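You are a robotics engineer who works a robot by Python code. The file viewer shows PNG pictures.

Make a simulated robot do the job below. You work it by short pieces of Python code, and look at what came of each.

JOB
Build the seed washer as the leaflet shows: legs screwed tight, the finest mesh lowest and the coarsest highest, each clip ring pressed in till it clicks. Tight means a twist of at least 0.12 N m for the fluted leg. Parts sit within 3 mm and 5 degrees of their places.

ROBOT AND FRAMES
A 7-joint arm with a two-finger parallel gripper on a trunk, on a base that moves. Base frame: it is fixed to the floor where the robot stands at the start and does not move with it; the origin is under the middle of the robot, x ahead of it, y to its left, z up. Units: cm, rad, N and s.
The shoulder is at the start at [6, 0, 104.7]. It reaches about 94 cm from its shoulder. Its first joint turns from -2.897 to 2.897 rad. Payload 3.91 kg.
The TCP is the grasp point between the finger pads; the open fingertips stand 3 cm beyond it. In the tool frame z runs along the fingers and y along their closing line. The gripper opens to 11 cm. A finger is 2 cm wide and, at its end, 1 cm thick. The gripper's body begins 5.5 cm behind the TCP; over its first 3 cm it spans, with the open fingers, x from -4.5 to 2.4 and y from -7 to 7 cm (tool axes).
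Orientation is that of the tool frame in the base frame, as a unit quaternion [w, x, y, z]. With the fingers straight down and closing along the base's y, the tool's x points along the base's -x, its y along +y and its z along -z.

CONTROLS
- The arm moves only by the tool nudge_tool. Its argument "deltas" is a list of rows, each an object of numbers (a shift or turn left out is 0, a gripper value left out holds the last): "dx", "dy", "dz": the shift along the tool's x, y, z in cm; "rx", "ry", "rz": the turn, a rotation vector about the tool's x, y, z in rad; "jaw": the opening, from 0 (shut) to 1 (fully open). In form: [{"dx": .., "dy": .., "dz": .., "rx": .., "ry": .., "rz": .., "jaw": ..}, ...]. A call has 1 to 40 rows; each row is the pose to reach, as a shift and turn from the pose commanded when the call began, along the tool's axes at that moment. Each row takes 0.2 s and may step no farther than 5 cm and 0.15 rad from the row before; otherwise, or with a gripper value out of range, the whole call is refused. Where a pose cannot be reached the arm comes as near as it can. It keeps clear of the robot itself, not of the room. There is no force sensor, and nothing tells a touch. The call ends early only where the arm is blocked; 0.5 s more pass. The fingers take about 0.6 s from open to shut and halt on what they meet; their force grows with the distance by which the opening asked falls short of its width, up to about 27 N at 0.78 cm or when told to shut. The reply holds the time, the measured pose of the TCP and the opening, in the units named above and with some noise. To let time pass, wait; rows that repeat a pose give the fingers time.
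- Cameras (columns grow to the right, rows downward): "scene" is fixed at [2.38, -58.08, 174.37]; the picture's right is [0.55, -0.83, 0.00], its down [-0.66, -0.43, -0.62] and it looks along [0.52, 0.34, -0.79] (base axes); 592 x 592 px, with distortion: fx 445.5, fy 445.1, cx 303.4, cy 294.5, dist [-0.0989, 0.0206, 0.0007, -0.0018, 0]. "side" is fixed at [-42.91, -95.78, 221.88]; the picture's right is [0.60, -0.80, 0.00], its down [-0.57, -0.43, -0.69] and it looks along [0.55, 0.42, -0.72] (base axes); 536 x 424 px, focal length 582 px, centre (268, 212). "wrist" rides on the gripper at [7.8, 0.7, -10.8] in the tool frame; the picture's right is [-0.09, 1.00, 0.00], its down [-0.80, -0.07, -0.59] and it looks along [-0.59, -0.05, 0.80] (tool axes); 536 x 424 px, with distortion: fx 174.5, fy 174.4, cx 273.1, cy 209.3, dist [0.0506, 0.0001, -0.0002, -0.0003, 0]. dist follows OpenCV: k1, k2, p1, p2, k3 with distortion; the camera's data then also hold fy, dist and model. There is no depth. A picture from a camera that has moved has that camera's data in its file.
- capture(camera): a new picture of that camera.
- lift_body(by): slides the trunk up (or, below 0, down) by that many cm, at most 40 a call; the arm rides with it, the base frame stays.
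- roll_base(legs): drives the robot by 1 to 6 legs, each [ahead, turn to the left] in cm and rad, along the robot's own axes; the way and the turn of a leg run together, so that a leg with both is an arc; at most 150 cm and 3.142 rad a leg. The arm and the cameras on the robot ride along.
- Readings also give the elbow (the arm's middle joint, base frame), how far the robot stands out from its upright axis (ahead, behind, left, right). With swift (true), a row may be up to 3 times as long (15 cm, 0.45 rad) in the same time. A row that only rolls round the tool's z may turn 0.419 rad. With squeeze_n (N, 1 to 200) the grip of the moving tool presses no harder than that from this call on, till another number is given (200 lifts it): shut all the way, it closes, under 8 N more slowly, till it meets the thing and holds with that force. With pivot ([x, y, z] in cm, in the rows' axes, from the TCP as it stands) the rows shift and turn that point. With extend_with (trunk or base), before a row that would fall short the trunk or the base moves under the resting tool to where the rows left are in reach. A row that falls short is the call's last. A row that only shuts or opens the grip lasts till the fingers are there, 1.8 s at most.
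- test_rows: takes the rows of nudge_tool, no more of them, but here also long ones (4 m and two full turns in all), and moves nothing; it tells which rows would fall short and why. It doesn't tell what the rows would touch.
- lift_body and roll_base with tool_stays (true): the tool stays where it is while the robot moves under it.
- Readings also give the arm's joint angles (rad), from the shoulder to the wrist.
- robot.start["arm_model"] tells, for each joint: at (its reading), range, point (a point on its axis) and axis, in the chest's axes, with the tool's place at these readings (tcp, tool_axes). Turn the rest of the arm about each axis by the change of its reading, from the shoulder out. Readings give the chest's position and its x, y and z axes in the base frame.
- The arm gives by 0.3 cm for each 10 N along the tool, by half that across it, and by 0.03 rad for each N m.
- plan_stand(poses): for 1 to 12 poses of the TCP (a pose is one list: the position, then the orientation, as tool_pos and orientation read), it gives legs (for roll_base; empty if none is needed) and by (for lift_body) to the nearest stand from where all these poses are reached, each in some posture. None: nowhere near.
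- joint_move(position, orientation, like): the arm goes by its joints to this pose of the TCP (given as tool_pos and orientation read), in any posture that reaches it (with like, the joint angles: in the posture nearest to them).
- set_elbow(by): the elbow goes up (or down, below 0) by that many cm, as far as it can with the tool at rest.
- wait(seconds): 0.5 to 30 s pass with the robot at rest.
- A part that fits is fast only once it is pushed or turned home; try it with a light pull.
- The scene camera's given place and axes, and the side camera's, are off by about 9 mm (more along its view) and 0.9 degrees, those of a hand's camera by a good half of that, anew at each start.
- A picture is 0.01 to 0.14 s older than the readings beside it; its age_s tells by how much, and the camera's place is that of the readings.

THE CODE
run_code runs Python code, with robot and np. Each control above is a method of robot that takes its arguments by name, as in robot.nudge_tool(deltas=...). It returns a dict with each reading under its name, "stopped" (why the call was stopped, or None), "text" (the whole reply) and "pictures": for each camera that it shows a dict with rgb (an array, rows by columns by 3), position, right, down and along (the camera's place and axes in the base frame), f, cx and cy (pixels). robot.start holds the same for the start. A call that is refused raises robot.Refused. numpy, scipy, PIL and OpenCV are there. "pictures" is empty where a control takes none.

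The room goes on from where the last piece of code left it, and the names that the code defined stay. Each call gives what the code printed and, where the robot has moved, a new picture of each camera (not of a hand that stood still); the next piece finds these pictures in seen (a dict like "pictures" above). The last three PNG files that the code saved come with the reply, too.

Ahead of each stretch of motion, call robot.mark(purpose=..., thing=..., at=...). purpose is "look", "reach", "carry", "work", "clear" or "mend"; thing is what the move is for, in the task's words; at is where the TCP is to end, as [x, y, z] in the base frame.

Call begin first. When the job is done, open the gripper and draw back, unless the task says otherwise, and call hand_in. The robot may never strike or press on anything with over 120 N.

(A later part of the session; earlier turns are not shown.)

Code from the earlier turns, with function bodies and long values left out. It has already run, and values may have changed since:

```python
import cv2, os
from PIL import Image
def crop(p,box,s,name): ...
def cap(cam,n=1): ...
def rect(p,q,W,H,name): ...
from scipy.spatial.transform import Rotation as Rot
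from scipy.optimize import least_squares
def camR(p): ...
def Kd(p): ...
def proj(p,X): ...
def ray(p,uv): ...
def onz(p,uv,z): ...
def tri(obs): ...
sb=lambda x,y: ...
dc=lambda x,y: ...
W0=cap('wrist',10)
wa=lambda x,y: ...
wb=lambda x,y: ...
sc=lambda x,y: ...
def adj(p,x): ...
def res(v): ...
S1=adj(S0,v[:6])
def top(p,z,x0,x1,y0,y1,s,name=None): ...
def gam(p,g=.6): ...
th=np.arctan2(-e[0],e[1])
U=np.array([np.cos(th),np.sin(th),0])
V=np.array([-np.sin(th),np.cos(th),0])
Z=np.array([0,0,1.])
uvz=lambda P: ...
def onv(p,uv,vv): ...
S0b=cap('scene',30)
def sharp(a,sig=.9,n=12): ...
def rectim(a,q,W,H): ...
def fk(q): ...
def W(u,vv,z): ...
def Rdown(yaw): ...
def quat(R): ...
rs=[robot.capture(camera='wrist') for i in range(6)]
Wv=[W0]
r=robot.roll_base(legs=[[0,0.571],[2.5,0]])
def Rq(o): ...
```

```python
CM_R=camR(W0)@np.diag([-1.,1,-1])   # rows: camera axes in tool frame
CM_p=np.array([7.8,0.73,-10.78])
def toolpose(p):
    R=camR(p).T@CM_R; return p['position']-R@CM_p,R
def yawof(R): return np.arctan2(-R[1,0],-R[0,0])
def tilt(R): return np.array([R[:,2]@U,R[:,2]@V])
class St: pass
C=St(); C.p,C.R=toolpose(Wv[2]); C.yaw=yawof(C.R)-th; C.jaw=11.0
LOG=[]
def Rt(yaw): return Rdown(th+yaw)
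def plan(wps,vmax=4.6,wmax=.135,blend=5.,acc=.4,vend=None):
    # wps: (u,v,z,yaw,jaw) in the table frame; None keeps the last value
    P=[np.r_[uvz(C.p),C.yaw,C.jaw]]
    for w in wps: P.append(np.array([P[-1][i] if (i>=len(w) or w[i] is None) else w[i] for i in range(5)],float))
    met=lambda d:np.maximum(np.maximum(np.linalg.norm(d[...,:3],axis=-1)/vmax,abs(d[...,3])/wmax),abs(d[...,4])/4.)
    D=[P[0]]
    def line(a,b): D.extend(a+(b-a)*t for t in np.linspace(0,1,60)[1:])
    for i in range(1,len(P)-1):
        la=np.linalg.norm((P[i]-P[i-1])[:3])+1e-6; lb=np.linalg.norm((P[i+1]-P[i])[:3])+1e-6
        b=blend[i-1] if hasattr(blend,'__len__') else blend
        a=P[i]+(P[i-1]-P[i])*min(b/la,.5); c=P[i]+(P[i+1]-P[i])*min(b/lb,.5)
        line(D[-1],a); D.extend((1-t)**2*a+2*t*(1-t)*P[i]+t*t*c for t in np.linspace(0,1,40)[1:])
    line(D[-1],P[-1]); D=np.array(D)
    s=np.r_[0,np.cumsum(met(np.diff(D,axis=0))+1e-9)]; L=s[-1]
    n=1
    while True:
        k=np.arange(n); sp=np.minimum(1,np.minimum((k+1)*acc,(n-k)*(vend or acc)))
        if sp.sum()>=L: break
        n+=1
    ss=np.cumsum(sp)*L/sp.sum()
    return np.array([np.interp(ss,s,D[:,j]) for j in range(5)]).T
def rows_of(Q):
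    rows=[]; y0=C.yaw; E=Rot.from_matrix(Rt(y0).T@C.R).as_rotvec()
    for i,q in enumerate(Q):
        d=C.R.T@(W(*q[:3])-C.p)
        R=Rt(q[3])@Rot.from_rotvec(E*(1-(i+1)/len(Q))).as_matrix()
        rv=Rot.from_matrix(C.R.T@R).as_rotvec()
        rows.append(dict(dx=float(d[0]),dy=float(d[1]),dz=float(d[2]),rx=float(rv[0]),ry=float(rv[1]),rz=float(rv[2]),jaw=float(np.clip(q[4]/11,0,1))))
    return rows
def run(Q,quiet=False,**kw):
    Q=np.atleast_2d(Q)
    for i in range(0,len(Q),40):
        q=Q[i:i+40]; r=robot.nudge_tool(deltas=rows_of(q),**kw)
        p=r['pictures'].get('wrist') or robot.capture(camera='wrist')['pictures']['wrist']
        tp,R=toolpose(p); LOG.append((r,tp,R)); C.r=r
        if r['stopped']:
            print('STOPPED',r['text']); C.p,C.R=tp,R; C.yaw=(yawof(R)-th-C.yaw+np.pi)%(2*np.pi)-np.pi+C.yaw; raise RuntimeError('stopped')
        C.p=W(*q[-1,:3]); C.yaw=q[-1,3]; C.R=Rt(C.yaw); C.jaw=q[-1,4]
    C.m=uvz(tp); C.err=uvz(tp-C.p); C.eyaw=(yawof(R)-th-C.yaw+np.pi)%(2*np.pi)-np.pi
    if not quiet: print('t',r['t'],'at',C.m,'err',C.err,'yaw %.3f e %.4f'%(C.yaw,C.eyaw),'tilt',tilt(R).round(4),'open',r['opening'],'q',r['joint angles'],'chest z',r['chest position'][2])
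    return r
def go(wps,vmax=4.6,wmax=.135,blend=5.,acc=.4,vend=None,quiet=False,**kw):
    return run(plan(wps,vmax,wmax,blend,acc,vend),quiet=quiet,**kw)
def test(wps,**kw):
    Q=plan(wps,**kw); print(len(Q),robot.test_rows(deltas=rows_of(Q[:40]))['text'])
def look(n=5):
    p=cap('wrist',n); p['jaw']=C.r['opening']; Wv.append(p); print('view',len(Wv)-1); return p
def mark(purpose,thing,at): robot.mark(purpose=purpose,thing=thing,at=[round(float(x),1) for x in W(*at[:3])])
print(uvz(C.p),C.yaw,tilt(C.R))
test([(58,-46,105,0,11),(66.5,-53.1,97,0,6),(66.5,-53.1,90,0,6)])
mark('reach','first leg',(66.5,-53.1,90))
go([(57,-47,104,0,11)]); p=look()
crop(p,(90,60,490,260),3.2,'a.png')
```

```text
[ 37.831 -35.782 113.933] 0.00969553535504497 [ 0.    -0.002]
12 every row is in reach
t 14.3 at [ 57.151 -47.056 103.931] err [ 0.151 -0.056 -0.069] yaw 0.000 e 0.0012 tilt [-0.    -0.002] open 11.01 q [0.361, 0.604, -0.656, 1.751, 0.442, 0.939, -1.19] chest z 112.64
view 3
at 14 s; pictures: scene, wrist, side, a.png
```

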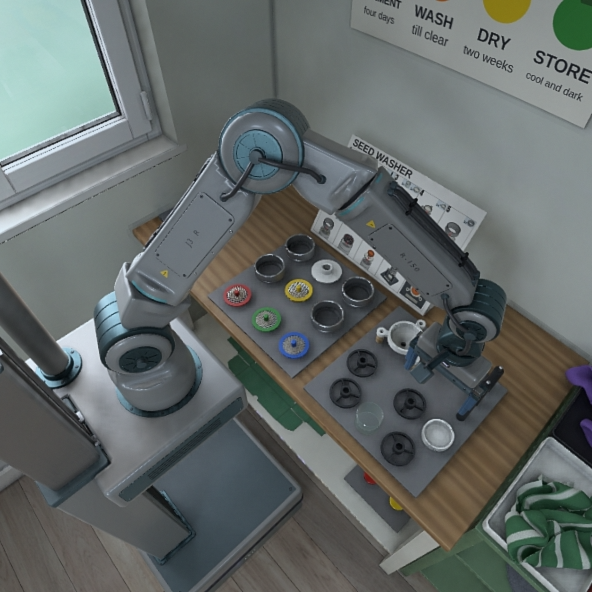

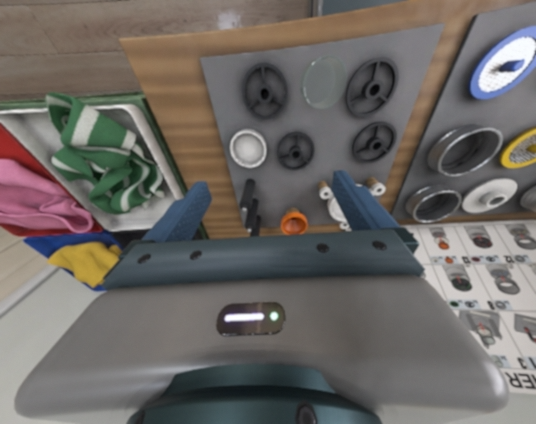

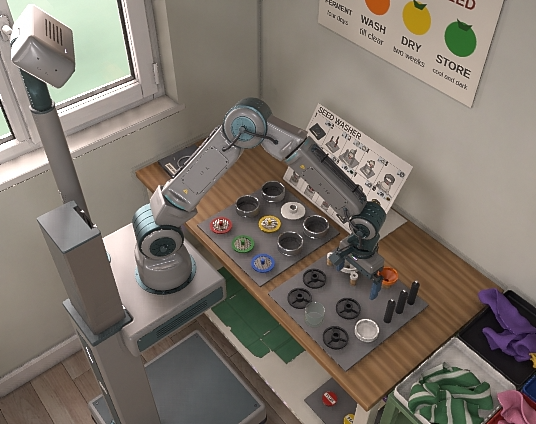

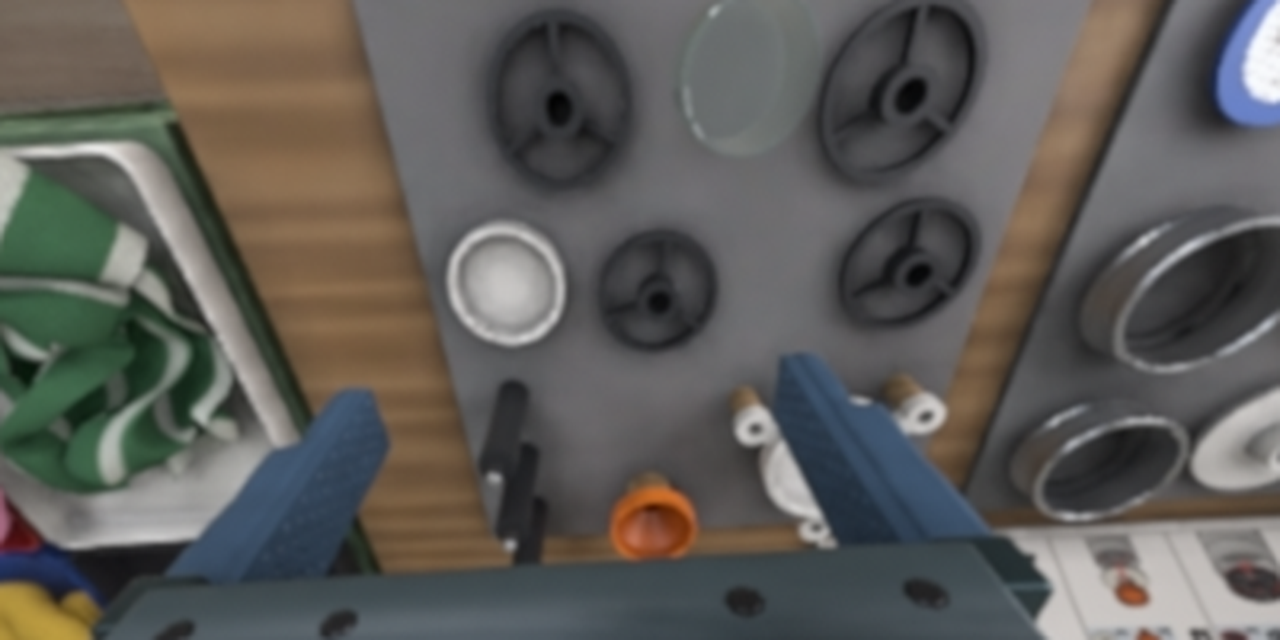

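```python
go([(66.5,-53.1,99,0,6.5),(66.5,-53.1,96,0,6)],blend=3); p=look(8)
crop(p,(170,90,370,250),6,'a.png')
crop(p,(120,0,536,250),3,'b.png')
```

```text
t 15.7 at [ 66.551 -53.052  95.827] err [ 0.051  0.048 -0.173] yaw 0.000 e 0.0011 tilt [-0.001 -0.005] open 6.0 q [0.476, 0.96, -0.565, 1.314, 0.539, 1.019, -1.121] chest z 112.62
view 4
at 16 s; pictures: scene, wrist, side, a.png, b.png
```

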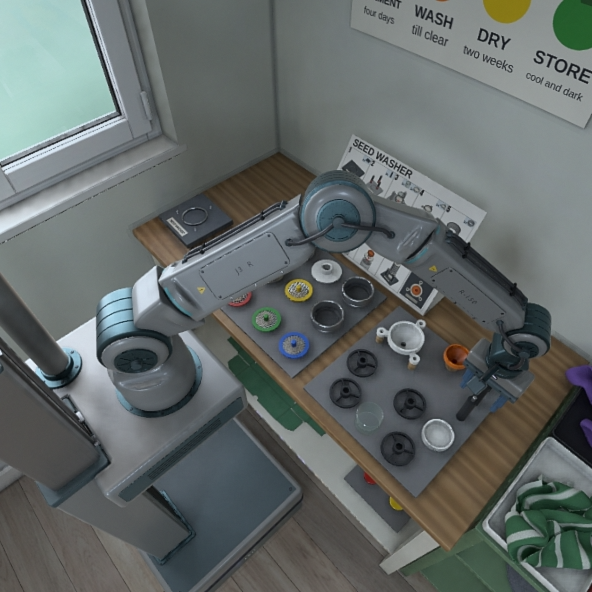

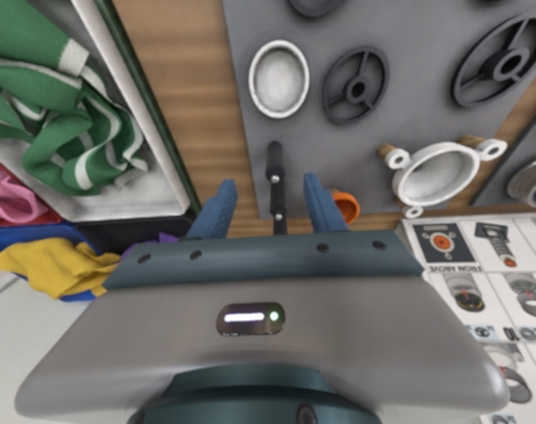

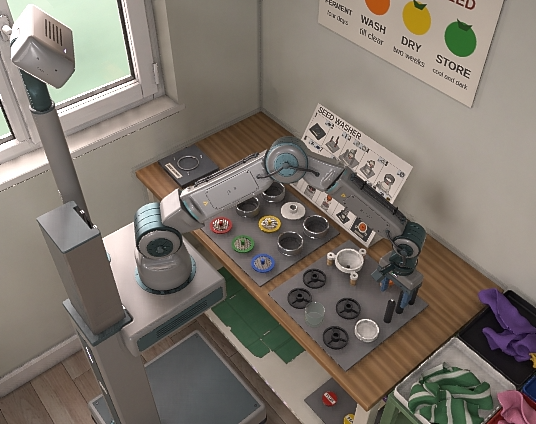

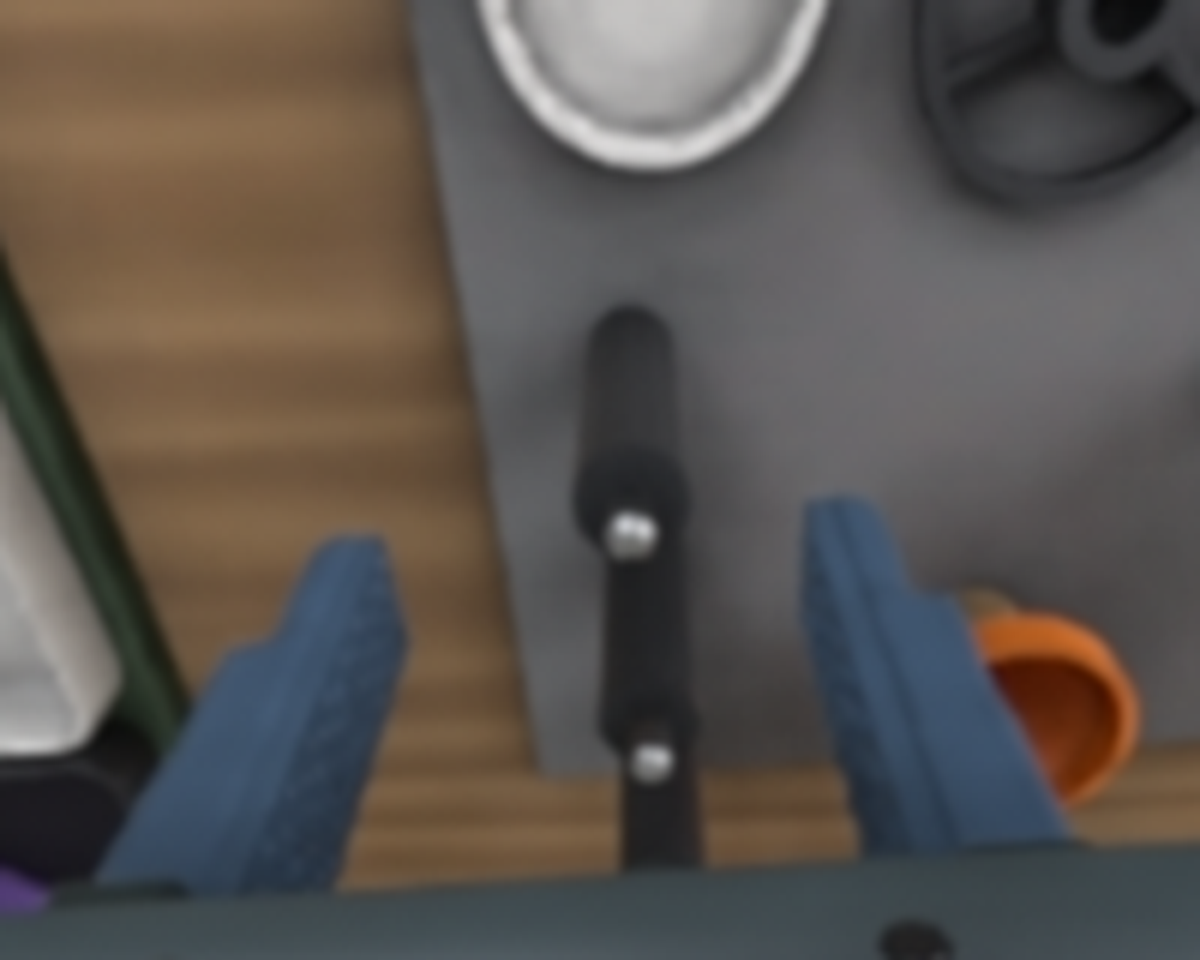

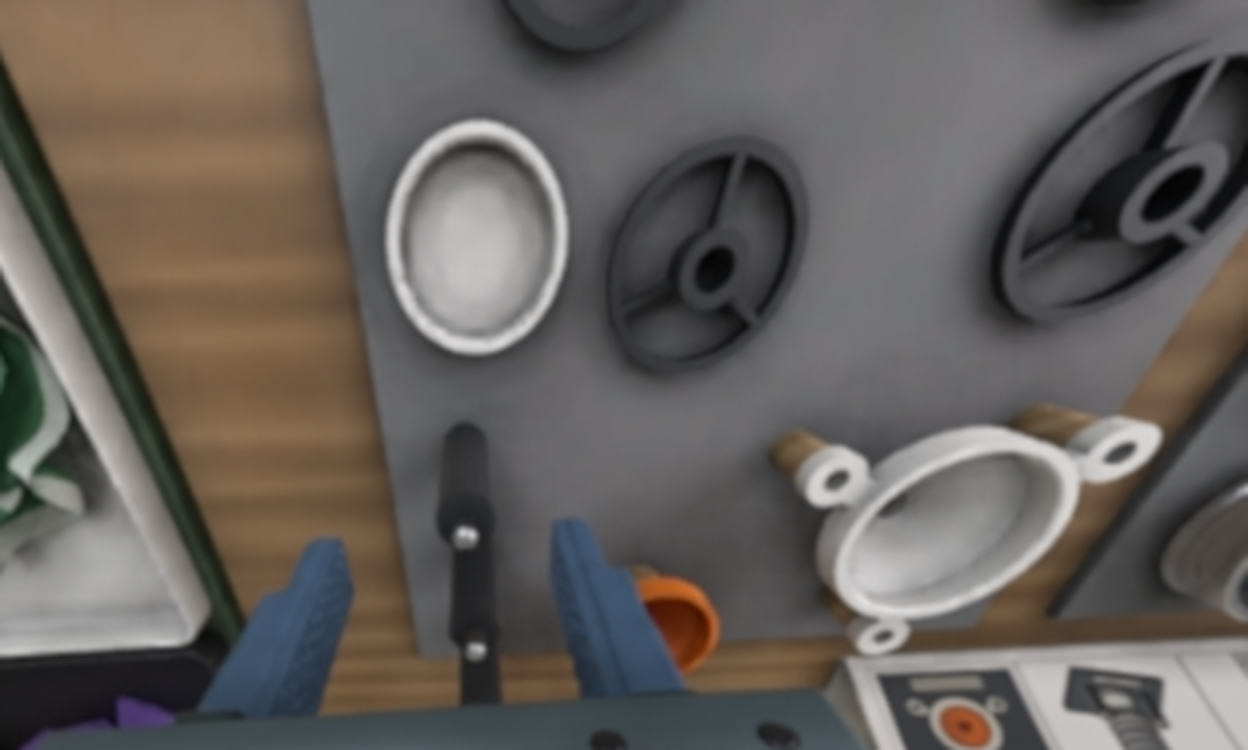

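```python
from scipy.ndimage import map_coordinates, gaussian_filter1d
HE=np.zeros(6)  # shift of the camera in the tool frame, turn in the tool frame
def cam(p,he=None):
    he=HE if he is None else he
    if 'tp' not in p: p['tp'],p['tR']=toolpose(p)
    R=p['tR']; q=dict(p); q['position']=p['position']+R@he[:3]
    M=camR(p)@R@Rot.from_rotvec(he[3:]).as_matrix().T@R.T
    q['right'],q['down'],q['along']=M; return q
TB=np.array([U,V,Z])
def pj(c,P): return proj(c,np.atleast_2d(P)@TB)
def oz(c,uv,z): return onz(c,uv,z)@TB.T
def gray(p): return (p['f32'] if 'f32' in p else p['rgb'].astype(np.float32))@np.array([.3,.5,.2],np.float32)
def ring(u,vv,z,r,a): return np.c_[u+r*np.cos(a),vv+r*np.sin(a),np.full(len(a),z)]
def handmask(p):
    m=np.zeros(p['rgb'].shape[:2],np.uint8)
    if m.shape!=(424,536): return m>0
    cv2.fillPoly(m,[np.int32([(130,238),(408,224),(424,244),(428,272),(512,385),(512,424),(10,424),(12,395),(100,280),(115,255)])],1)
    f=p['rgb'].astype(int); b=((f[...,2]-f[...,0]>14)&(f[...,1]-f[...,0]>5)&(f[...,2]-f[...,1]<45)); b[:165]=0
    b=cv2.morphologyEx(b.astype(np.uint8),cv2.MORPH_OPEN,np.ones((3,3)))
    return cv2.dilate(m|b,np.ones((5,5)))>0
def edges(p,pts,nrm,pol,w,g=None,thr=2.):
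    g=gray(p) if g is None else g; t=np.arange(-w-1,w+1.01,.25)
    S=pts[:,None,:]+t[None,:,None]*nrm[:,None,:]
    pr=map_coordinates(g,[S[...,1],S[...,0]],order=3,mode='nearest')
    if pol in(2,-2): d=gaussian_filter1d(pr,2,axis=1,order=2)*-16*np.sign(pol)
    else:
        d=gaussian_filter1d(pr,2,axis=1,order=1)*4; d=abs(d) if pol==0 else d*pol
    k=np.argmax(d[:,4:-4],1)+4; i=np.arange(len(k)); a,b,c=d[i,k-1],d[i,k],d[i,k+1]
    o=t[k]+.25*np.clip(.5*(a-c)/np.minimum(a-2*b+c,-1e-9),-1,1); e=pts+o[:,None]*nrm
    if 'hm' not in p: p['hm']=handmask(p)
    H,Wd=g.shape; ok=(b>thr)&(b>=a)&(b>=c)&(e[:,0]>2)&(e[:,1]>2)&(e[:,0]<Wd-3)&(e[:,1]<H-3)
    ok&=~p['hm'][np.clip(e[:,1].round().astype(int),0,H-1),np.clip(e[:,0].round().astype(int),0,Wd-1)]
    return e,ok
def cedges(p,c,x,pol,w,a,g=None,thr=2.):
    P=pj(c,ring(*x,a)); T=pj(c,ring(*x,a+.01))-P; N=np.c_[T[:,1],-T[:,0]]; N/=np.linalg.norm(N,axis=1)[:,None]
    N*=np.sign(np.sum(N*(P-pj(c,x[:3])),1))[:,None]
    e,ok=edges(p,P,N,pol,w,g,thr); return a[ok],e[ok],N[ok]
def fitc(ps,x,pol,w=2.5,free=(0,1,3),arc=None,g=None,thr=2.,n=72,it=3,cs=None):
    # pol: +1 brighter outside, -1 darker outside, 2 bright ridge, -2 dark ridge
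    if isinstance(ps,dict): ps=[ps]
    x=np.array(x,float); free=list(free); cs=cs or [cam(p) for p in ps]
    for k in range(it):
        E=[]
        for p,c in zip(ps,cs):
            a=np.linspace(0,2*np.pi,n,endpoint=False)
            if arc is not None:
                d=x[:2]-uvz(c['position'])[:2]; rel=abs((a-np.arctan2(d[1],d[0])+np.pi)%(2*np.pi)-np.pi); a=a[(rel>=np.radians(arc[0]))&(rel<=np.radians(arc[1]))]
            E.append(cedges(p,c,x,pol,w if k==0 else min(w,1.5),a,g(p) if g else None,thr))
        def f(y):
            xx=x.copy(); xx[free]=y
            return np.concatenate([np.sum((pj(c,ring(*xx,a))-e)*N,1) for c,(a,e,N) in zip(cs,E) if len(a)])
        s=least_squares(f,x[free],loss='cauchy',f_scale=.3); x[free]=s.x
    fitc.E=E; fitc.q=(len(s.fun),round(float(np.median(abs(s.fun))),2)); return x
def show(p,box,s,name,circles=(),points=(),c=None,g=1.,px=()):
    c=c or cam(p); a=gam(p,g); im=np.array(crop(a,box,s,name))
    tf=lambda q:((np.atleast_2d(q)+.5-box[:2])*s-.5)
    for x in circles:
        for q in tf(pj(c,ring(*x,np.linspace(0,6.283,60)))): cv2.circle(im,(int(round(q[0])),int(round(q[1]))),1,(255,0,0),-1)
    for q in [tf(pj(c,x))[0] for x in points]+[tf(x)[0] for x in px]: cv2.drawMarker(im,(int(round(q[0])),int(round(q[1]))),(0,255,0),cv2.MARKER_CROSS,9,1)
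    Image.fromarray(im).save(name); return im
# rough picks: view -> name -> pixel
a2=lambda x,y:(170+x/4-.5,140+y/4-.5); a3=lambda x,y:(90+x/3.2-.5,60+y/3.2-.5); a4=lambda x,y:(120+x/3-.5,y/3-.5)
PK={2:dict(m2b=a2(108,96),m2a=a2(612,58),m1a=a2(668,50),clip4=a2(253,164),clip2=a2(493,163),clip3=a2(342,271),clip1=a2(531,257),dish=a2(224,261),ear3=a2(424,364),ear1=a2(552,357)),
3:dict(m2b=(199.5,57),m2a=(443.5,24.5),m1a=(476.5,13.5),clip4=a3(559,107),clip2=a3(910,97),clip3=a3(659,299),clip1=a3(918,271),dish=a3(507,285),ear3=a3(756,428),ear1=a3(928,414),leg1=a3(495,488),leg2=a3(509,546)),
4:dict(clip3=a4(715,266),clip1=a4(1175,191),dish=a4(477,238),ear3=a4(838,480),ear1=a4(1121,452),ear2=a4(881,635),leg1=a4(465,539),leg2=a4(476,651))}
FT=[(2,wb(372,152),(1,5.5,3)),(2,wa(825,207),(1,-5.5,3)),(4,(170+808/6-.5,90+497/6-.5),(1,3,3)),(4,(170+383/6-.5,90+535/6-.5),(1,-3,3))]
def bundle(PK,extra=None,sig=.3):
    nm=sorted({k for d in PK.values() for k in d})
    X0=[tri([(cam(Wv[i]),np.array(d[k])) for i,d in PK.items() if k in d])[0] for k in nm]
    def f(y):
        he=y[:6]; Xs=dict(zip(nm,y[6:].reshape(-1,3))); r=list(he[:3]/.35)+list(he[3:]/.006)
        for i,d in PK.items():
            r+=list(((proj(cam(Wv[i],he),np.array([Xs[k] for k in d]))-np.array(list(d.values())))/sig).ravel())
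        if extra: r+=list(extra(he,Xs))
        return np.array(r)
    s=least_squares(f,np.r_[HE,np.ravel(X0)],loss='soft_l1'); cov=np.linalg.inv(s.jac.T@s.jac)
    print('HE',s.x[:3],s.x[3:6].round(4),'sd',np.sqrt(np.diag(cov))[:6].round(4),'rms',np.sqrt(np.mean(s.fun**2)))
    return s.x[:6],dict(zip(nm,s.x[6:].reshape(-1,3)@TB.T)),s
he,Y,s=bundle(PK)
for k in Y: print(k,Y[k])
def tpj(p,P,he=None):
    c=cam(p,he); return proj(c,p['tp']+np.atleast_2d(P)@p['tR'].T)
for i,uv,P in FT: print(uv,tpj(Wv[i],P,he),tpj(Wv[i],P,np.zeros(6)))
```

```text
HE [-0.004 -0.041 -0.007] [ 0.016 -0.012 -0.003] sd [0.35  0.353 0.35  0.009 0.005 0.005] rms 1.1456617813639416
clip1 [ 60.724 -29.5    82.438]
clip2 [ 52.689 -32.143  82.357]
clip3 [ 60.878 -43.641  82.684]
clip4 [ 51.493 -48.381  82.553]
dish [ 59.249 -52.22   82.862]
ear1 [ 68.577 -27.9    84.672]
ear2 [ 88.353 -21.232  71.37 ]
ear3 [ 68.506 -37.991  85.013]
leg1 [ 66.196 -53.071  92.25 ]
leg2 [ 71.121 -53.075  91.654]
m1a [ 46.607 -21.052  80.185]
m2a [ 46.986 -24.356  80.009]
m2b [ 46.841 -57.219  80.958]
[333.9 169.9] [[339.44  170.756]] [[336.328 172.818]]
[204.5 180.9] [[211.682 180.082]] [[209.069 183.225]]
(304.16666666666663, 172.33333333333331) [[309.163 173.131]] [[306.39  175.418]]
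(233.33333333333334, 178.66666666666669) [[239.829 178.184]] [[237.315 181.061]]
at 16 s; pictures: none, as the robot has not moved
```

```python
ims=[]
for i in(2,4):
    a=sharp(Wv[i]['f32'],.9,8)
    for box in([(180,170,230,220),(320,160,370,210)] if i==2 else [(205,168,255,218),(290,162,340,212)]):
        ims.append(np.array(crop(gam({'rgb':a},.7),box,12,'t.png')))
os.remove('t.png')
Image.fromarray(np.vstack([np.hstack(ims[:2]),np.hstack(ims[2:])])).save('a.png')
def topv(p,z,u0,u1,v0,v1,s,c=None,g=1.):
    c=c or cam(p); us=np.arange(u1,u0,-1/s); vs=np.arange(v1,v0,-1/s); Vg,Ug=np.meshgrid(vs,us)
    uv=pj(c,np.c_[Ug.ravel(),Vg.ravel(),np.full(Ug.size,z)]).reshape(*Ug.shape,2).astype(np.float32)
    return cv2.remap(gam(p,g),uv[...,0],uv[...,1],cv2.INTER_CUBIC)
Image.fromarray(np.hstack([topv(Wv[i],80.2,42,84,-70,-15,11) for i in(3,4)])).save('b.png')
```

```text
at 16 s; pictures: a.png, b.png
```

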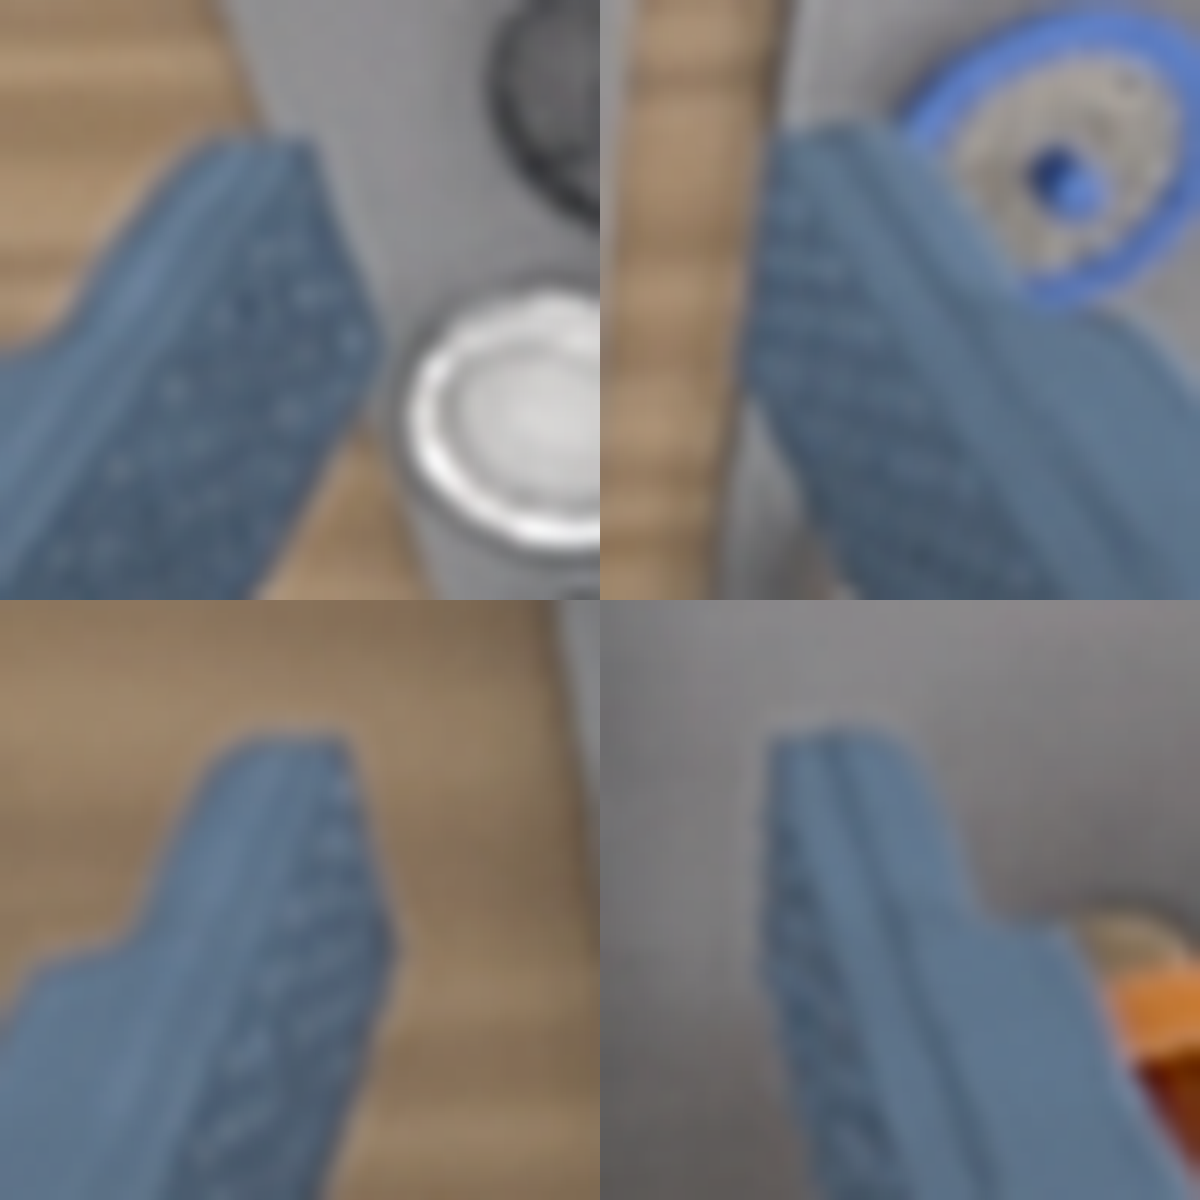

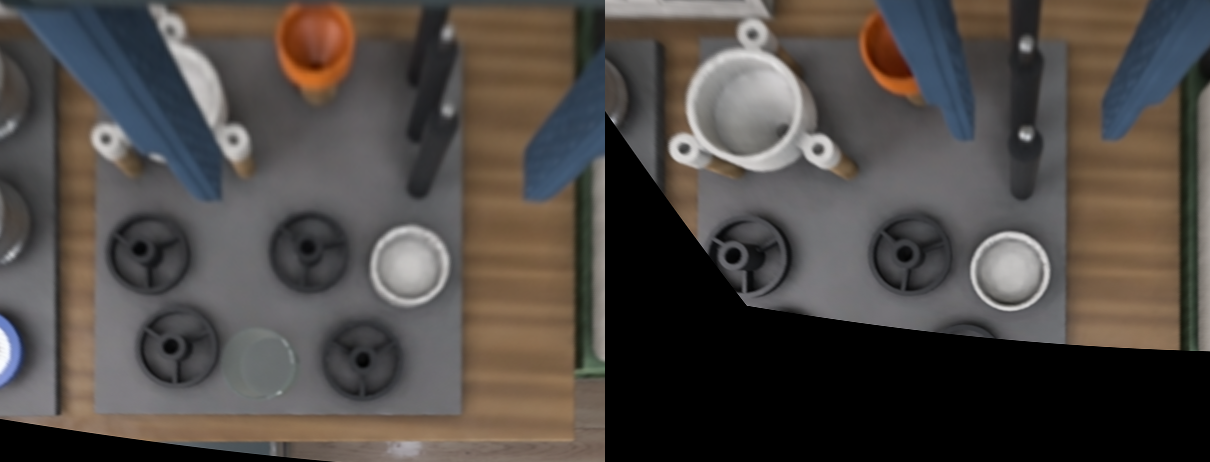

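```python
FT=[(2,(205.6,181.0),(1,-5.5)),(2,(211.75,198.8),(-1,-5.5)),(2,(333.7,170.3),(1,5.5)),(2,(331.4,190.75),(-1,5.5)),(4,(233.4,178.8),(1,-3)),(4,(237.8,197.25),(-1,-3)),(4,(303.5,172.7),(1,3)),(4,(302.8,192.75),(-1,3))]
def F(p): return p['f32'] if 'f32' in p else p['rgb'].astype(np.float32)
wood=lambda p:(F(p)[...,0]-F(p)[...,2])*2
def lpts(x,ax,t):  # x: offset, slope, z ; ax 0: runs along u
    o=x[0]+x[1]*(t-(60 if ax==0 else -40))
    return np.c_[t,o,np.full(len(t),x[2])] if ax==0 else np.c_[o,t,np.full(len(t),x[2])]
PR={}
def addc(name,x,pol,views,arc=None,g=None,w=2.5,thr=3,n=48): PR[name]=dict(k='c',x=np.array(x,float),pol=pol,views=list(views),arc=arc,g=g,w=w,thr=thr,n=n)
def addl(name,x,ax,rng,pol,views,g=wood,thr=8): PR[name]=dict(k='l',x=np.array(x,float),ax=ax,rng=rng,pol=pol,views=list(views),g=g,w=3,thr=thr)
def extract(name,first):
    d=PR[name]; d['E']=[]
    for i in d['views']:
        p=Wv[i]; c=cam(p); g=d['g'](p) if d['g'] else None; w=d['w'] if first else 1.5
        if d['k']=='c':
            a=np.linspace(0,2*np.pi,d['n'],endpoint=False)
            if d['arc']:
                e=d['x'][:2]-uvz(c['position'])[:2]; rel=abs((a-np.arctan2(e[1],e[0])+np.pi)%(2*np.pi)-np.pi); a=a[(rel>=np.radians(d['arc'][0]))&(rel<=np.radians(d['arc'][1]))]
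            a,e,N=cedges(p,c,d['x'],d['pol'],w,a,g,d['thr'])
        else:
            a=np.linspace(*d['rng'],40); Pp=pj(c,lpts(d['x'],d['ax'],a)); T=pj(c,lpts(d['x'],d['ax'],a+.1))-Pp
            N=np.c_[T[:,1],-T[:,0]]; N/=np.linalg.norm(N,axis=1)[:,None]
            N*=np.sign(np.sum(N*(pj(c,lpts(d['x']+[.1,0,0],d['ax'],a))-Pp),1))[:,None]
            e,ok=edges(p,Pp,N,d['pol'],w,g,d['thr']); a,e,N=a[ok],e[ok],N[ok]
        if len(a)>3: d['E'].append((i,a,e,N))
def solve(names,first=True,it=2,verbose=True,fsig=.3,extra=None):
    global HE
    for k in range(it):
        for nme in names: extract(nme,first and k==0)
        use=[n for n in names if PR[n]['E']]; ix=np.cumsum([8]+[len(PR[n]['x']) for n in use]); x0=np.concatenate([PR[n]['x'] for n in use])
        vs=sorted({i for n in use for i,*_ in PR[n]['E']}|{2,4})
        def f(y,det=False):
            he=y[:6]; cs={i:cam(Wv[i],he) for i in vs}; r=[he[:3]/.35,he[3:]/.006,(y[6:8]-[1,3])/.03,(y[8:]-x0)/3]; D={}
            for i,uv,(sx,yy) in FT: r.append((proj(cs[i],Wv[i]['tp']+Wv[i]['tR']@[sx*y[6],yy,y[7]])[0]-uv)/fsig)
            D['tips']=np.concatenate(r[4:])*fsig
            for n,j in zip(use,ix):
                d=PR[n]; x=y[j:j+len(d['x'])]
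                for i,a,e,N in d['E']:
                    q=np.sum((pj(cs[i],ring(*x,a) if d['k']=='c' else lpts(x,d['ax'],a))-e)*N,1); r.append(q/.5); D[n,i]=q
            if extra: r.append(extra(he,{n:y[j:j+len(PR[n]['x'])] for n,j in zip(use,ix)}))
            return D if det else np.concatenate(r)
        s=least_squares(f,np.r_[HE,1,3,x0],loss='soft_l1',x_scale='jac',max_nfev=25); HE=s.x[:6]
        for n,j in zip(use,ix): PR[n]['x']=s.x[j:j+len(PR[n]['x'])]
    cov=np.linalg.inv(s.jac.T@s.jac); print('HE',HE[:3],HE[3:].round(4),s.x[6:8],'sd',np.sqrt(np.diag(cov))[:6].round(4).tolist())
    D=f(s.x,True); print('tips',D['tips'].round(1))
    if verbose:
        for n in use: print(n,PR[n]['x'],[(i,len(a),round(float(np.median(D[n,i])),2),round(float(np.median(abs(D[n,i]))),2)) for i,a,*_ in PR[n]['E']])
HE=np.zeros(6)
addl('m2f',(46.5,0,80.1),1,(-56,-25),-1,(2,3)); addl('m2r',(-57.1,0,80.1),0,(47,79),-1,(2,3,4)); addl('m2l',(-23.8,0,80.1),0,(47,79),1,(2,3,4)); addl('m2b',(80.4,0,80.1),1,(-56,-25),1,(3,4))
addl('m1r',(-20.6,0,80.1),0,(47,79),-1,(2,3,4)); addl('m1f',(46.5,0,80.1),1,(-20,12),-1,(2,3))
addc('dish',(59.2,-52.1,82.5,3.1),2,(2,3,4))
for k,x in dict(clip1=(60.6,-29.4,82.4),clip2=(52.5,-32.1,82.4),clip3=(60.7,-43.6,82.5),clip4=(51.3,-48.3,82.5)).items(): addc(k,(*x,.5),1,(2,3,4) if k in('clip1','clip3') else (2,3),n=20,w=2,thr=2)
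addc('ear3',(68.3,-37.9,85,.45),1,(3,4),n=20,w=2); addc('ear1',(68.4,-27.8,85,.45),1,(3,4),n=20,w=2)
solve(list(PR),it=3)
```

```text
HE [-0.177  0.378  0.12 ] [ 0.008 -0.01  -0.001] [0.969 2.999] sd [0.0326, 0.03, 0.0505, 0.0024, 0.0017, 0.0015]
tips [-0.6 -0.4  0.   0.3  0.1  0.2 -0.3 -0.2  0.1 -0.3  0.4  0.1 -0.1  0.4  0.2 -0.1]
m2f [46.839  0.003 79.768] [(2, 40, -0.01, 0.07), (3, 40, 0.0, 0.06)]
m2r [-56.54   -0.005  81.36 ] [(2, 18, -0.18, 0.18), (3, 40, 0.14, 0.14), (4, 31, -0.05, 0.08)]
m2l [-23.757   0.001  80.396] [(2, 31, -0.01, 0.09), (3, 34, 0.06, 0.12), (4, 10, 0.02, 0.08)]
m2b [78.516  0.001 83.123] [(3, 19, -0.15, 0.21), (4, 21, -0.01, 0.14)]
m1r [-20.225   0.013  79.799] [(2, 20, 0.12, 0.12), (3, 39, -0.08, 0.11), (4, 15, 0.13, 0.21)]
m1f [46.938 -0.012 79.69 ] [(2, 40, 0.01, 0.07), (3, 7, 0.05, 0.11)]
dish [ 59.707 -51.675  82.393   3.148] [(2, 48, 0.19, 0.28), (3, 48, 0.24, 0.32), (4, 48, -0.12, 0.17)]
clip1 [ 61.007 -28.902  82.462   0.648] [(2, 20, 0.24, 0.27), (3, 20, 0.2, 0.2), (4, 19, -0.15, 0.24)]
clip2 [ 52.809 -31.426  82.283   0.636] [(2, 20, 0.35, 0.35), (3, 20, -0.15, 0.15)]
clip3 [ 61.145 -43.037  82.623   0.65 ] [(2, 20, 0.35, 0.35), (3, 20, 0.08, 0.15), (4, 20, -0.16, 0.17)]
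clip4 [ 51.659 -47.744  82.423   0.621] [(2, 20, 0.18, 0.21), (3, 20, -0.08, 0.15)]
ear3 [ 68.679 -37.473  84.966   0.405] [(3, 20, 0.34, 0.34), (4, 20, -0.11, 0.14)]
ear1 [ 68.791 -27.395  84.748   0.409] [(3, 20, 0.27, 0.32), (4, 20, -0.14, 0.16)]
at 16 s; pictures: none, as the robot has not moved
```

```python
for k in('m2r','m2b','m1r','m2l'): PR[k]['g']=wood
def zprior(he,P): return np.array([(P[k][2]-P['m2f'][2])/.1 for k in('m2r','m2l','m2b','m1r','m1f')])
solve(list(PR),first=False,it=1,extra=zprior)
c4=cam(Wv[4]); c3=cam(Wv[3])
a4b=lambda x,y:np.array((170+x/6-.5,90+y/6-.5))
print('pin1',[ (uvz(x[0]),x[1]) for x in [tri([(c3,np.array(a3(495,486))),(c4,a4b(631,535))])]])
print('pin2',[ (uvz(x[0]),x[1]) for x in [tri([(c3,np.array(a3(509,545))),(c4,a4b(651,762))])]])
print('foot',oz(c4,a4b(630,306),80.2),oz(c3,a3(513,381),80.2))
show(Wv[4],(245,130,305,240),9,'a.png',[(66.7,-52.7,80.2,1.05),(66.7,-52.7,89.8,1.05),(66.7,-52.7,91,.35),(71.7,-52.7,89.8,1.05),(71.7,-52.7,91,.35)],g=.5)
show(Wv[3],(225,165,285,245),11,'b.png',[(66.7,-52.7,80.2,1.05),(66.7,-52.7,89.8,1.05),(66.7,-52.7,91,.35),(71.7,-52.7,89.8,1.05),(71.7,-52.7,91,.35)],g=.5);
```

```text
HE [-0.204  0.349  0.098] [ 0.007 -0.007 -0.002] [0.969 2.999] sd [0.0324, 0.0268, 0.0506, 0.002, 0.0016, 0.0013]
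tips [-0.6 -0.5  0.   0.3  0.1  0.3 -0.3 -0.1  0.1 -0.3  0.4  0.  -0.1  0.4  0.2 -0.1]
m2f [46.779  0.002 79.796] [(2, 40, 0.06, 0.1), (3, 40, -0.02, 0.05)]
m2r [-56.63   -0.003  80.942] [(2, 18, -0.11, 0.11), (3, 40, 0.21, 0.21), (4, 31, -0.11, 0.12)]
m2l [-23.692   0.002  80.37 ] [(2, 31, -0.0, 0.07), (3, 34, 0.08, 0.12), (4, 10, -0.06, 0.06)]
m2b [81.256 -0.    79.85 ] [(3, 18, -0.62, 0.62), (4, 22, 0.2, 0.23)]
m1r [-20.174   0.013  79.802] [(2, 20, 0.1, 0.1), (3, 39, -0.07, 0.08), (4, 15, 0.09, 0.15)]
m1f [46.887 -0.013 79.734] [(2, 40, 0.03, 0.07), (3, 7, 0.05, 0.12)]
dish [ 59.687 -51.668  82.293   3.162] [(2, 48, 0.27, 0.34), (3, 48, 0.26, 0.32), (4, 48, -0.13, 0.18)]
clip1 [ 60.939 -28.855  82.465   0.657] [(2, 20, 0.33, 0.36), (3, 20, 0.27, 0.27), (4, 20, -0.17, 0.2)]
clip2 [ 52.751 -31.374  82.233   0.639] [(2, 20, 0.36, 0.36), (3, 20, -0.15, 0.15)]
clip3 [ 61.114 -42.998  82.556   0.656] [(2, 20, 0.36, 0.36), (3, 20, 0.11, 0.2), (4, 20, -0.16, 0.16)]
clip4 [ 51.628 -47.732  82.336   0.622] [(2, 20, 0.18, 0.19), (3, 20, -0.06, 0.18)]
ear3 [ 68.662 -37.425  84.926   0.405] [(3, 20, 0.31, 0.31), (4, 20, -0.1, 0.11)]
ear1 [ 68.746 -27.352  84.746   0.409] [(3, 20, 0.27, 0.28), (4, 20, -0.11, 0.15)]
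pin1 [(array([ 66.534, -52.479,  91.788]), [array([-0.7, -0.6]), array([1.1, 1.1])])]
pin2 [(array([ 71.672, -52.621,  90.921]), [array([0., 0.]), array([-0. , -0.1])])]
foot [[ 66.229 -52.625  80.2  ]] [[ 66.543 -52.76   80.2  ]]
at 16 s; pictures: a.png, b.png
```

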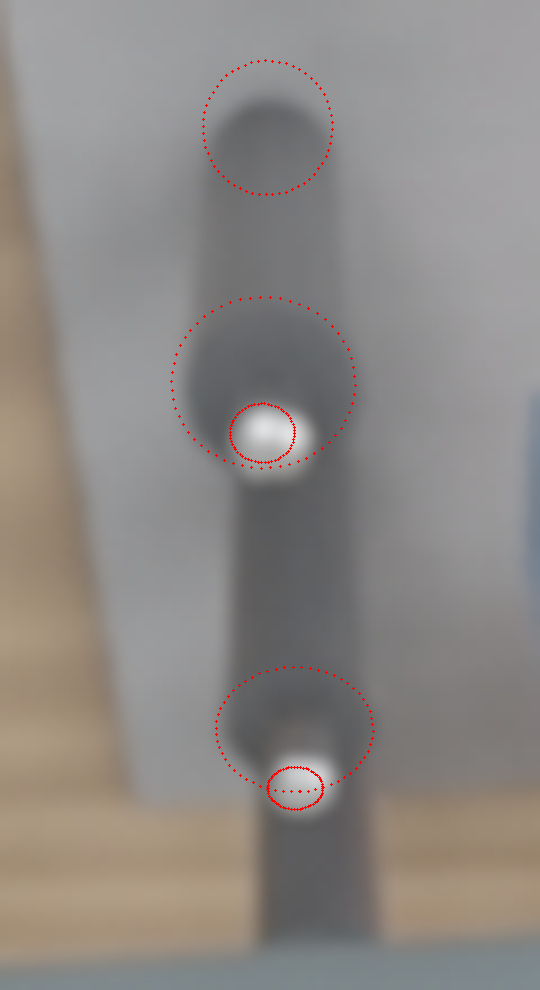

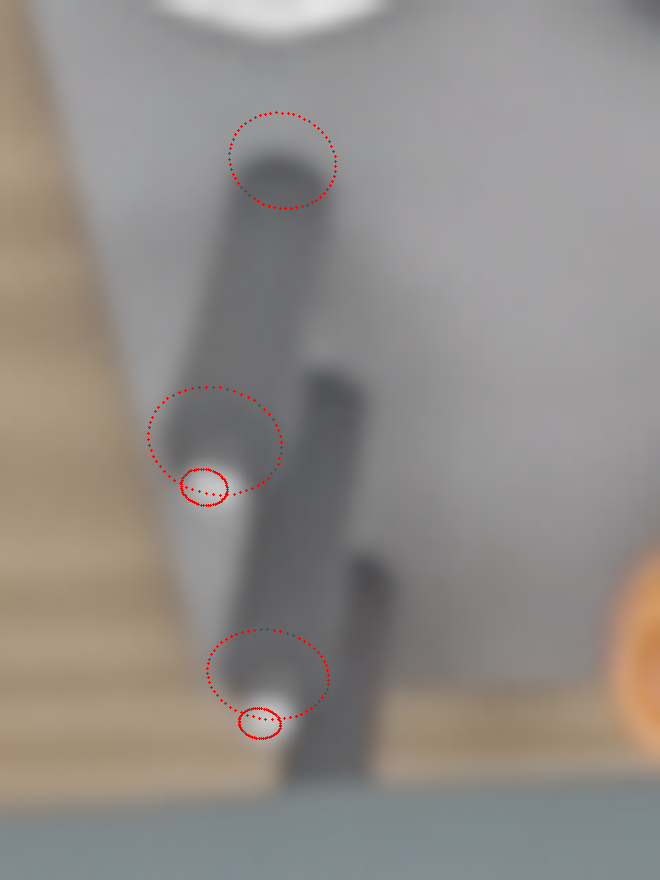

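```python
def sil(c,x,zs,side):
    # silhouette line of an upright cylinder x=(u,v,r)
    d=np.array(x[:2])-uvz(c['position'])[:2]; L=np.linalg.norm(d); a=np.arctan2(d[1],d[0])+side*(np.pi/2+np.arcsin(x[2]/L))
    return np.c_[np.full(len(zs),x[0]+x[2]*np.cos(a)),np.full(len(zs),x[1]+x[2]*np.sin(a)),zs]
def siledges(p,c,x,zs,side,pol,w,g=None,thr=2):
    Pp=pj(c,sil(c,x,zs,side)); T=pj(c,sil(c,x,zs+.1,side))-Pp; N=np.c_[T[:,1],-T[:,0]]; N/=np.linalg.norm(N,axis=1)[:,None]
    N*=np.sign(np.sum(N*(pj(c,sil(c,[x[0],x[1],x[2]+.1],zs,side))-Pp),1))[:,None]
    e,ok=edges(p,Pp,N,pol,w,g,thr); return zs[ok],e[ok],N[ok]
def fitcyl(ps,x,zs,pol,w=2.5,free=(0,1,2),g=None,cs=None):
    x=np.array(x,float); cs=cs or [cam(p) for p in ps]; free=list(free)
    for k in range(3):
        E=[(c,s,*siledges(p,c,x,zs,s,pol,w if k==0 else 1.5,g(p) if g else None)) for p,c in zip(ps,cs) for s in(-1,1)]
        def f(y):
            xx=x.copy(); xx[free]=y
            return np.concatenate([np.sum((pj(c,sil(c,xx,z,s))-e)*N,1) for c,s,z,e,N in E if len(z)])
        s=least_squares(f,x[free],loss='cauchy',f_scale=.3); x[free]=s.x
    fitcyl.q=(len(s.fun),round(float(np.median(abs(s.fun))),2)); return x
xl=fitcyl([Wv[3],Wv[4]],(67.2,-52.65,1),np.linspace(82,88,15),1); print(xl,fitcyl.q)
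for z in(79.8,80,80.2):
    print(z,[fitc(Wv[i],(67.2,-52.65,z,xl[2]),1,free=(0,1),arc=(110,180)) for i in(3,4)],fitc([Wv[3],Wv[4]],(72.3,-52.65,z,xl[2]),1,free=(0,1),arc=(110,180)))
print('top',fitc(Wv[4],(67.2,-52.65,89,xl[2]),1,free=(2,),arc=(40,110)),fitc.q)
print('top',fitc(Wv[4],(67.2,-52.65,89,xl[2]),-1,free=(2,),arc=(130,180),thr=.5),fitc.q)
cS=dict(S1); 
print('scene foot',fitc(S0b,(66.5,-53.1,80.15,1),1,free=(0,1),arc=(110,180),cs=[S1]),'dish',fitc(S0b,(59.15,-52.06,82.3,3.15),2,cs=[S1]),'clip3',fitc(S0b,(60.6,-43.3,82.45,.65),1,cs=[S1]))
```

```text
[ 67.047 -52.671   1.016] (57, 0.13)
79.8 [array([ 67.686, -52.922,  79.8  ,   1.016]), array([ 67.338, -52.703,  79.8  ,   1.016])] [ 72.869 -52.885  79.8     1.016]
80 [array([ 67.588, -52.884,  80.   ,   1.016]), array([ 67.283, -52.698,  80.   ,   1.016])] [ 72.741 -52.846  80.      1.016]
80.2 [array([ 67.491, -52.847,  80.2  ,   1.016]), array([ 67.229, -52.693,  80.2  ,   1.016])] [ 72.612 -52.803  80.2     1.016]
top [ 67.2   -52.65   89.26    1.016] (26, 0.28)
Traceback (most recent call last):
  File "code21", line 22, in <module>
    print('top',fitc(Wv[4],(67.2,-52.65,89,xl[2]),-1,free=(2,),arc=(130,180),thr=.5),fitc.q)
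                ~~~~^^^^^^^^^^^^^^^^^^^^^^^^^^^^^^^^^^^^^^^^^^^^^^^^^^^^^^^^^^^^^^^^
  File "code17", line 52, in fitc
    s=least_squares(f,x[free],loss='cauchy',f_scale=.3); x[free]=s.x
  File "code17", line 51, in f
    return np.concatenate([np.sum((pj(c,ring(*xx,a))-e)*N,1) for c,(a,e,N) in zip(cs,E) if len(a)])
           ~~~~~~~~~~~~~~^^^^^^^^^^^^^^^^^^^^^^^^^^^^^^^^^^^^^^^^^^^^^^^^^^^^^^^^^^^^^^^^^^^^^^^^^^
ValueError: need at least one array to concatenate
at 16 s; pictures: none, as the robot has not moved
```

```python
def aim(u,vv,z,k=1.):  # take the last steady tracking error out
    return tuple(np.array([u,vv,z])-k*C.err)
t=aim(67.1,-52.67,89.4)
go([(t[0],t[1],93.5,0,5),(*t,0,4.5)],blend=1.5,vmax=3); p=look(8)
show(p,(215,125,335,245),8,'a.png',[(67.1,-52.67,80.2,1.02),(67.1,-52.67,89.2,1.02),(67.1,-52.67,90.3,.4)],g=.6);
```

```text
t 16.9 at [ 67.174 -52.642  89.396] err [ 0.125  0.076 -0.177] yaw 0.000 e 0.0005 tilt [-0.001 -0.002] open 4.49 q [0.492, 1.052, -0.515, 1.316, 0.565, 0.918, -1.124] chest z 112.72
view 5
at 17 s; pictures: scene, wrist, side, a.png
```

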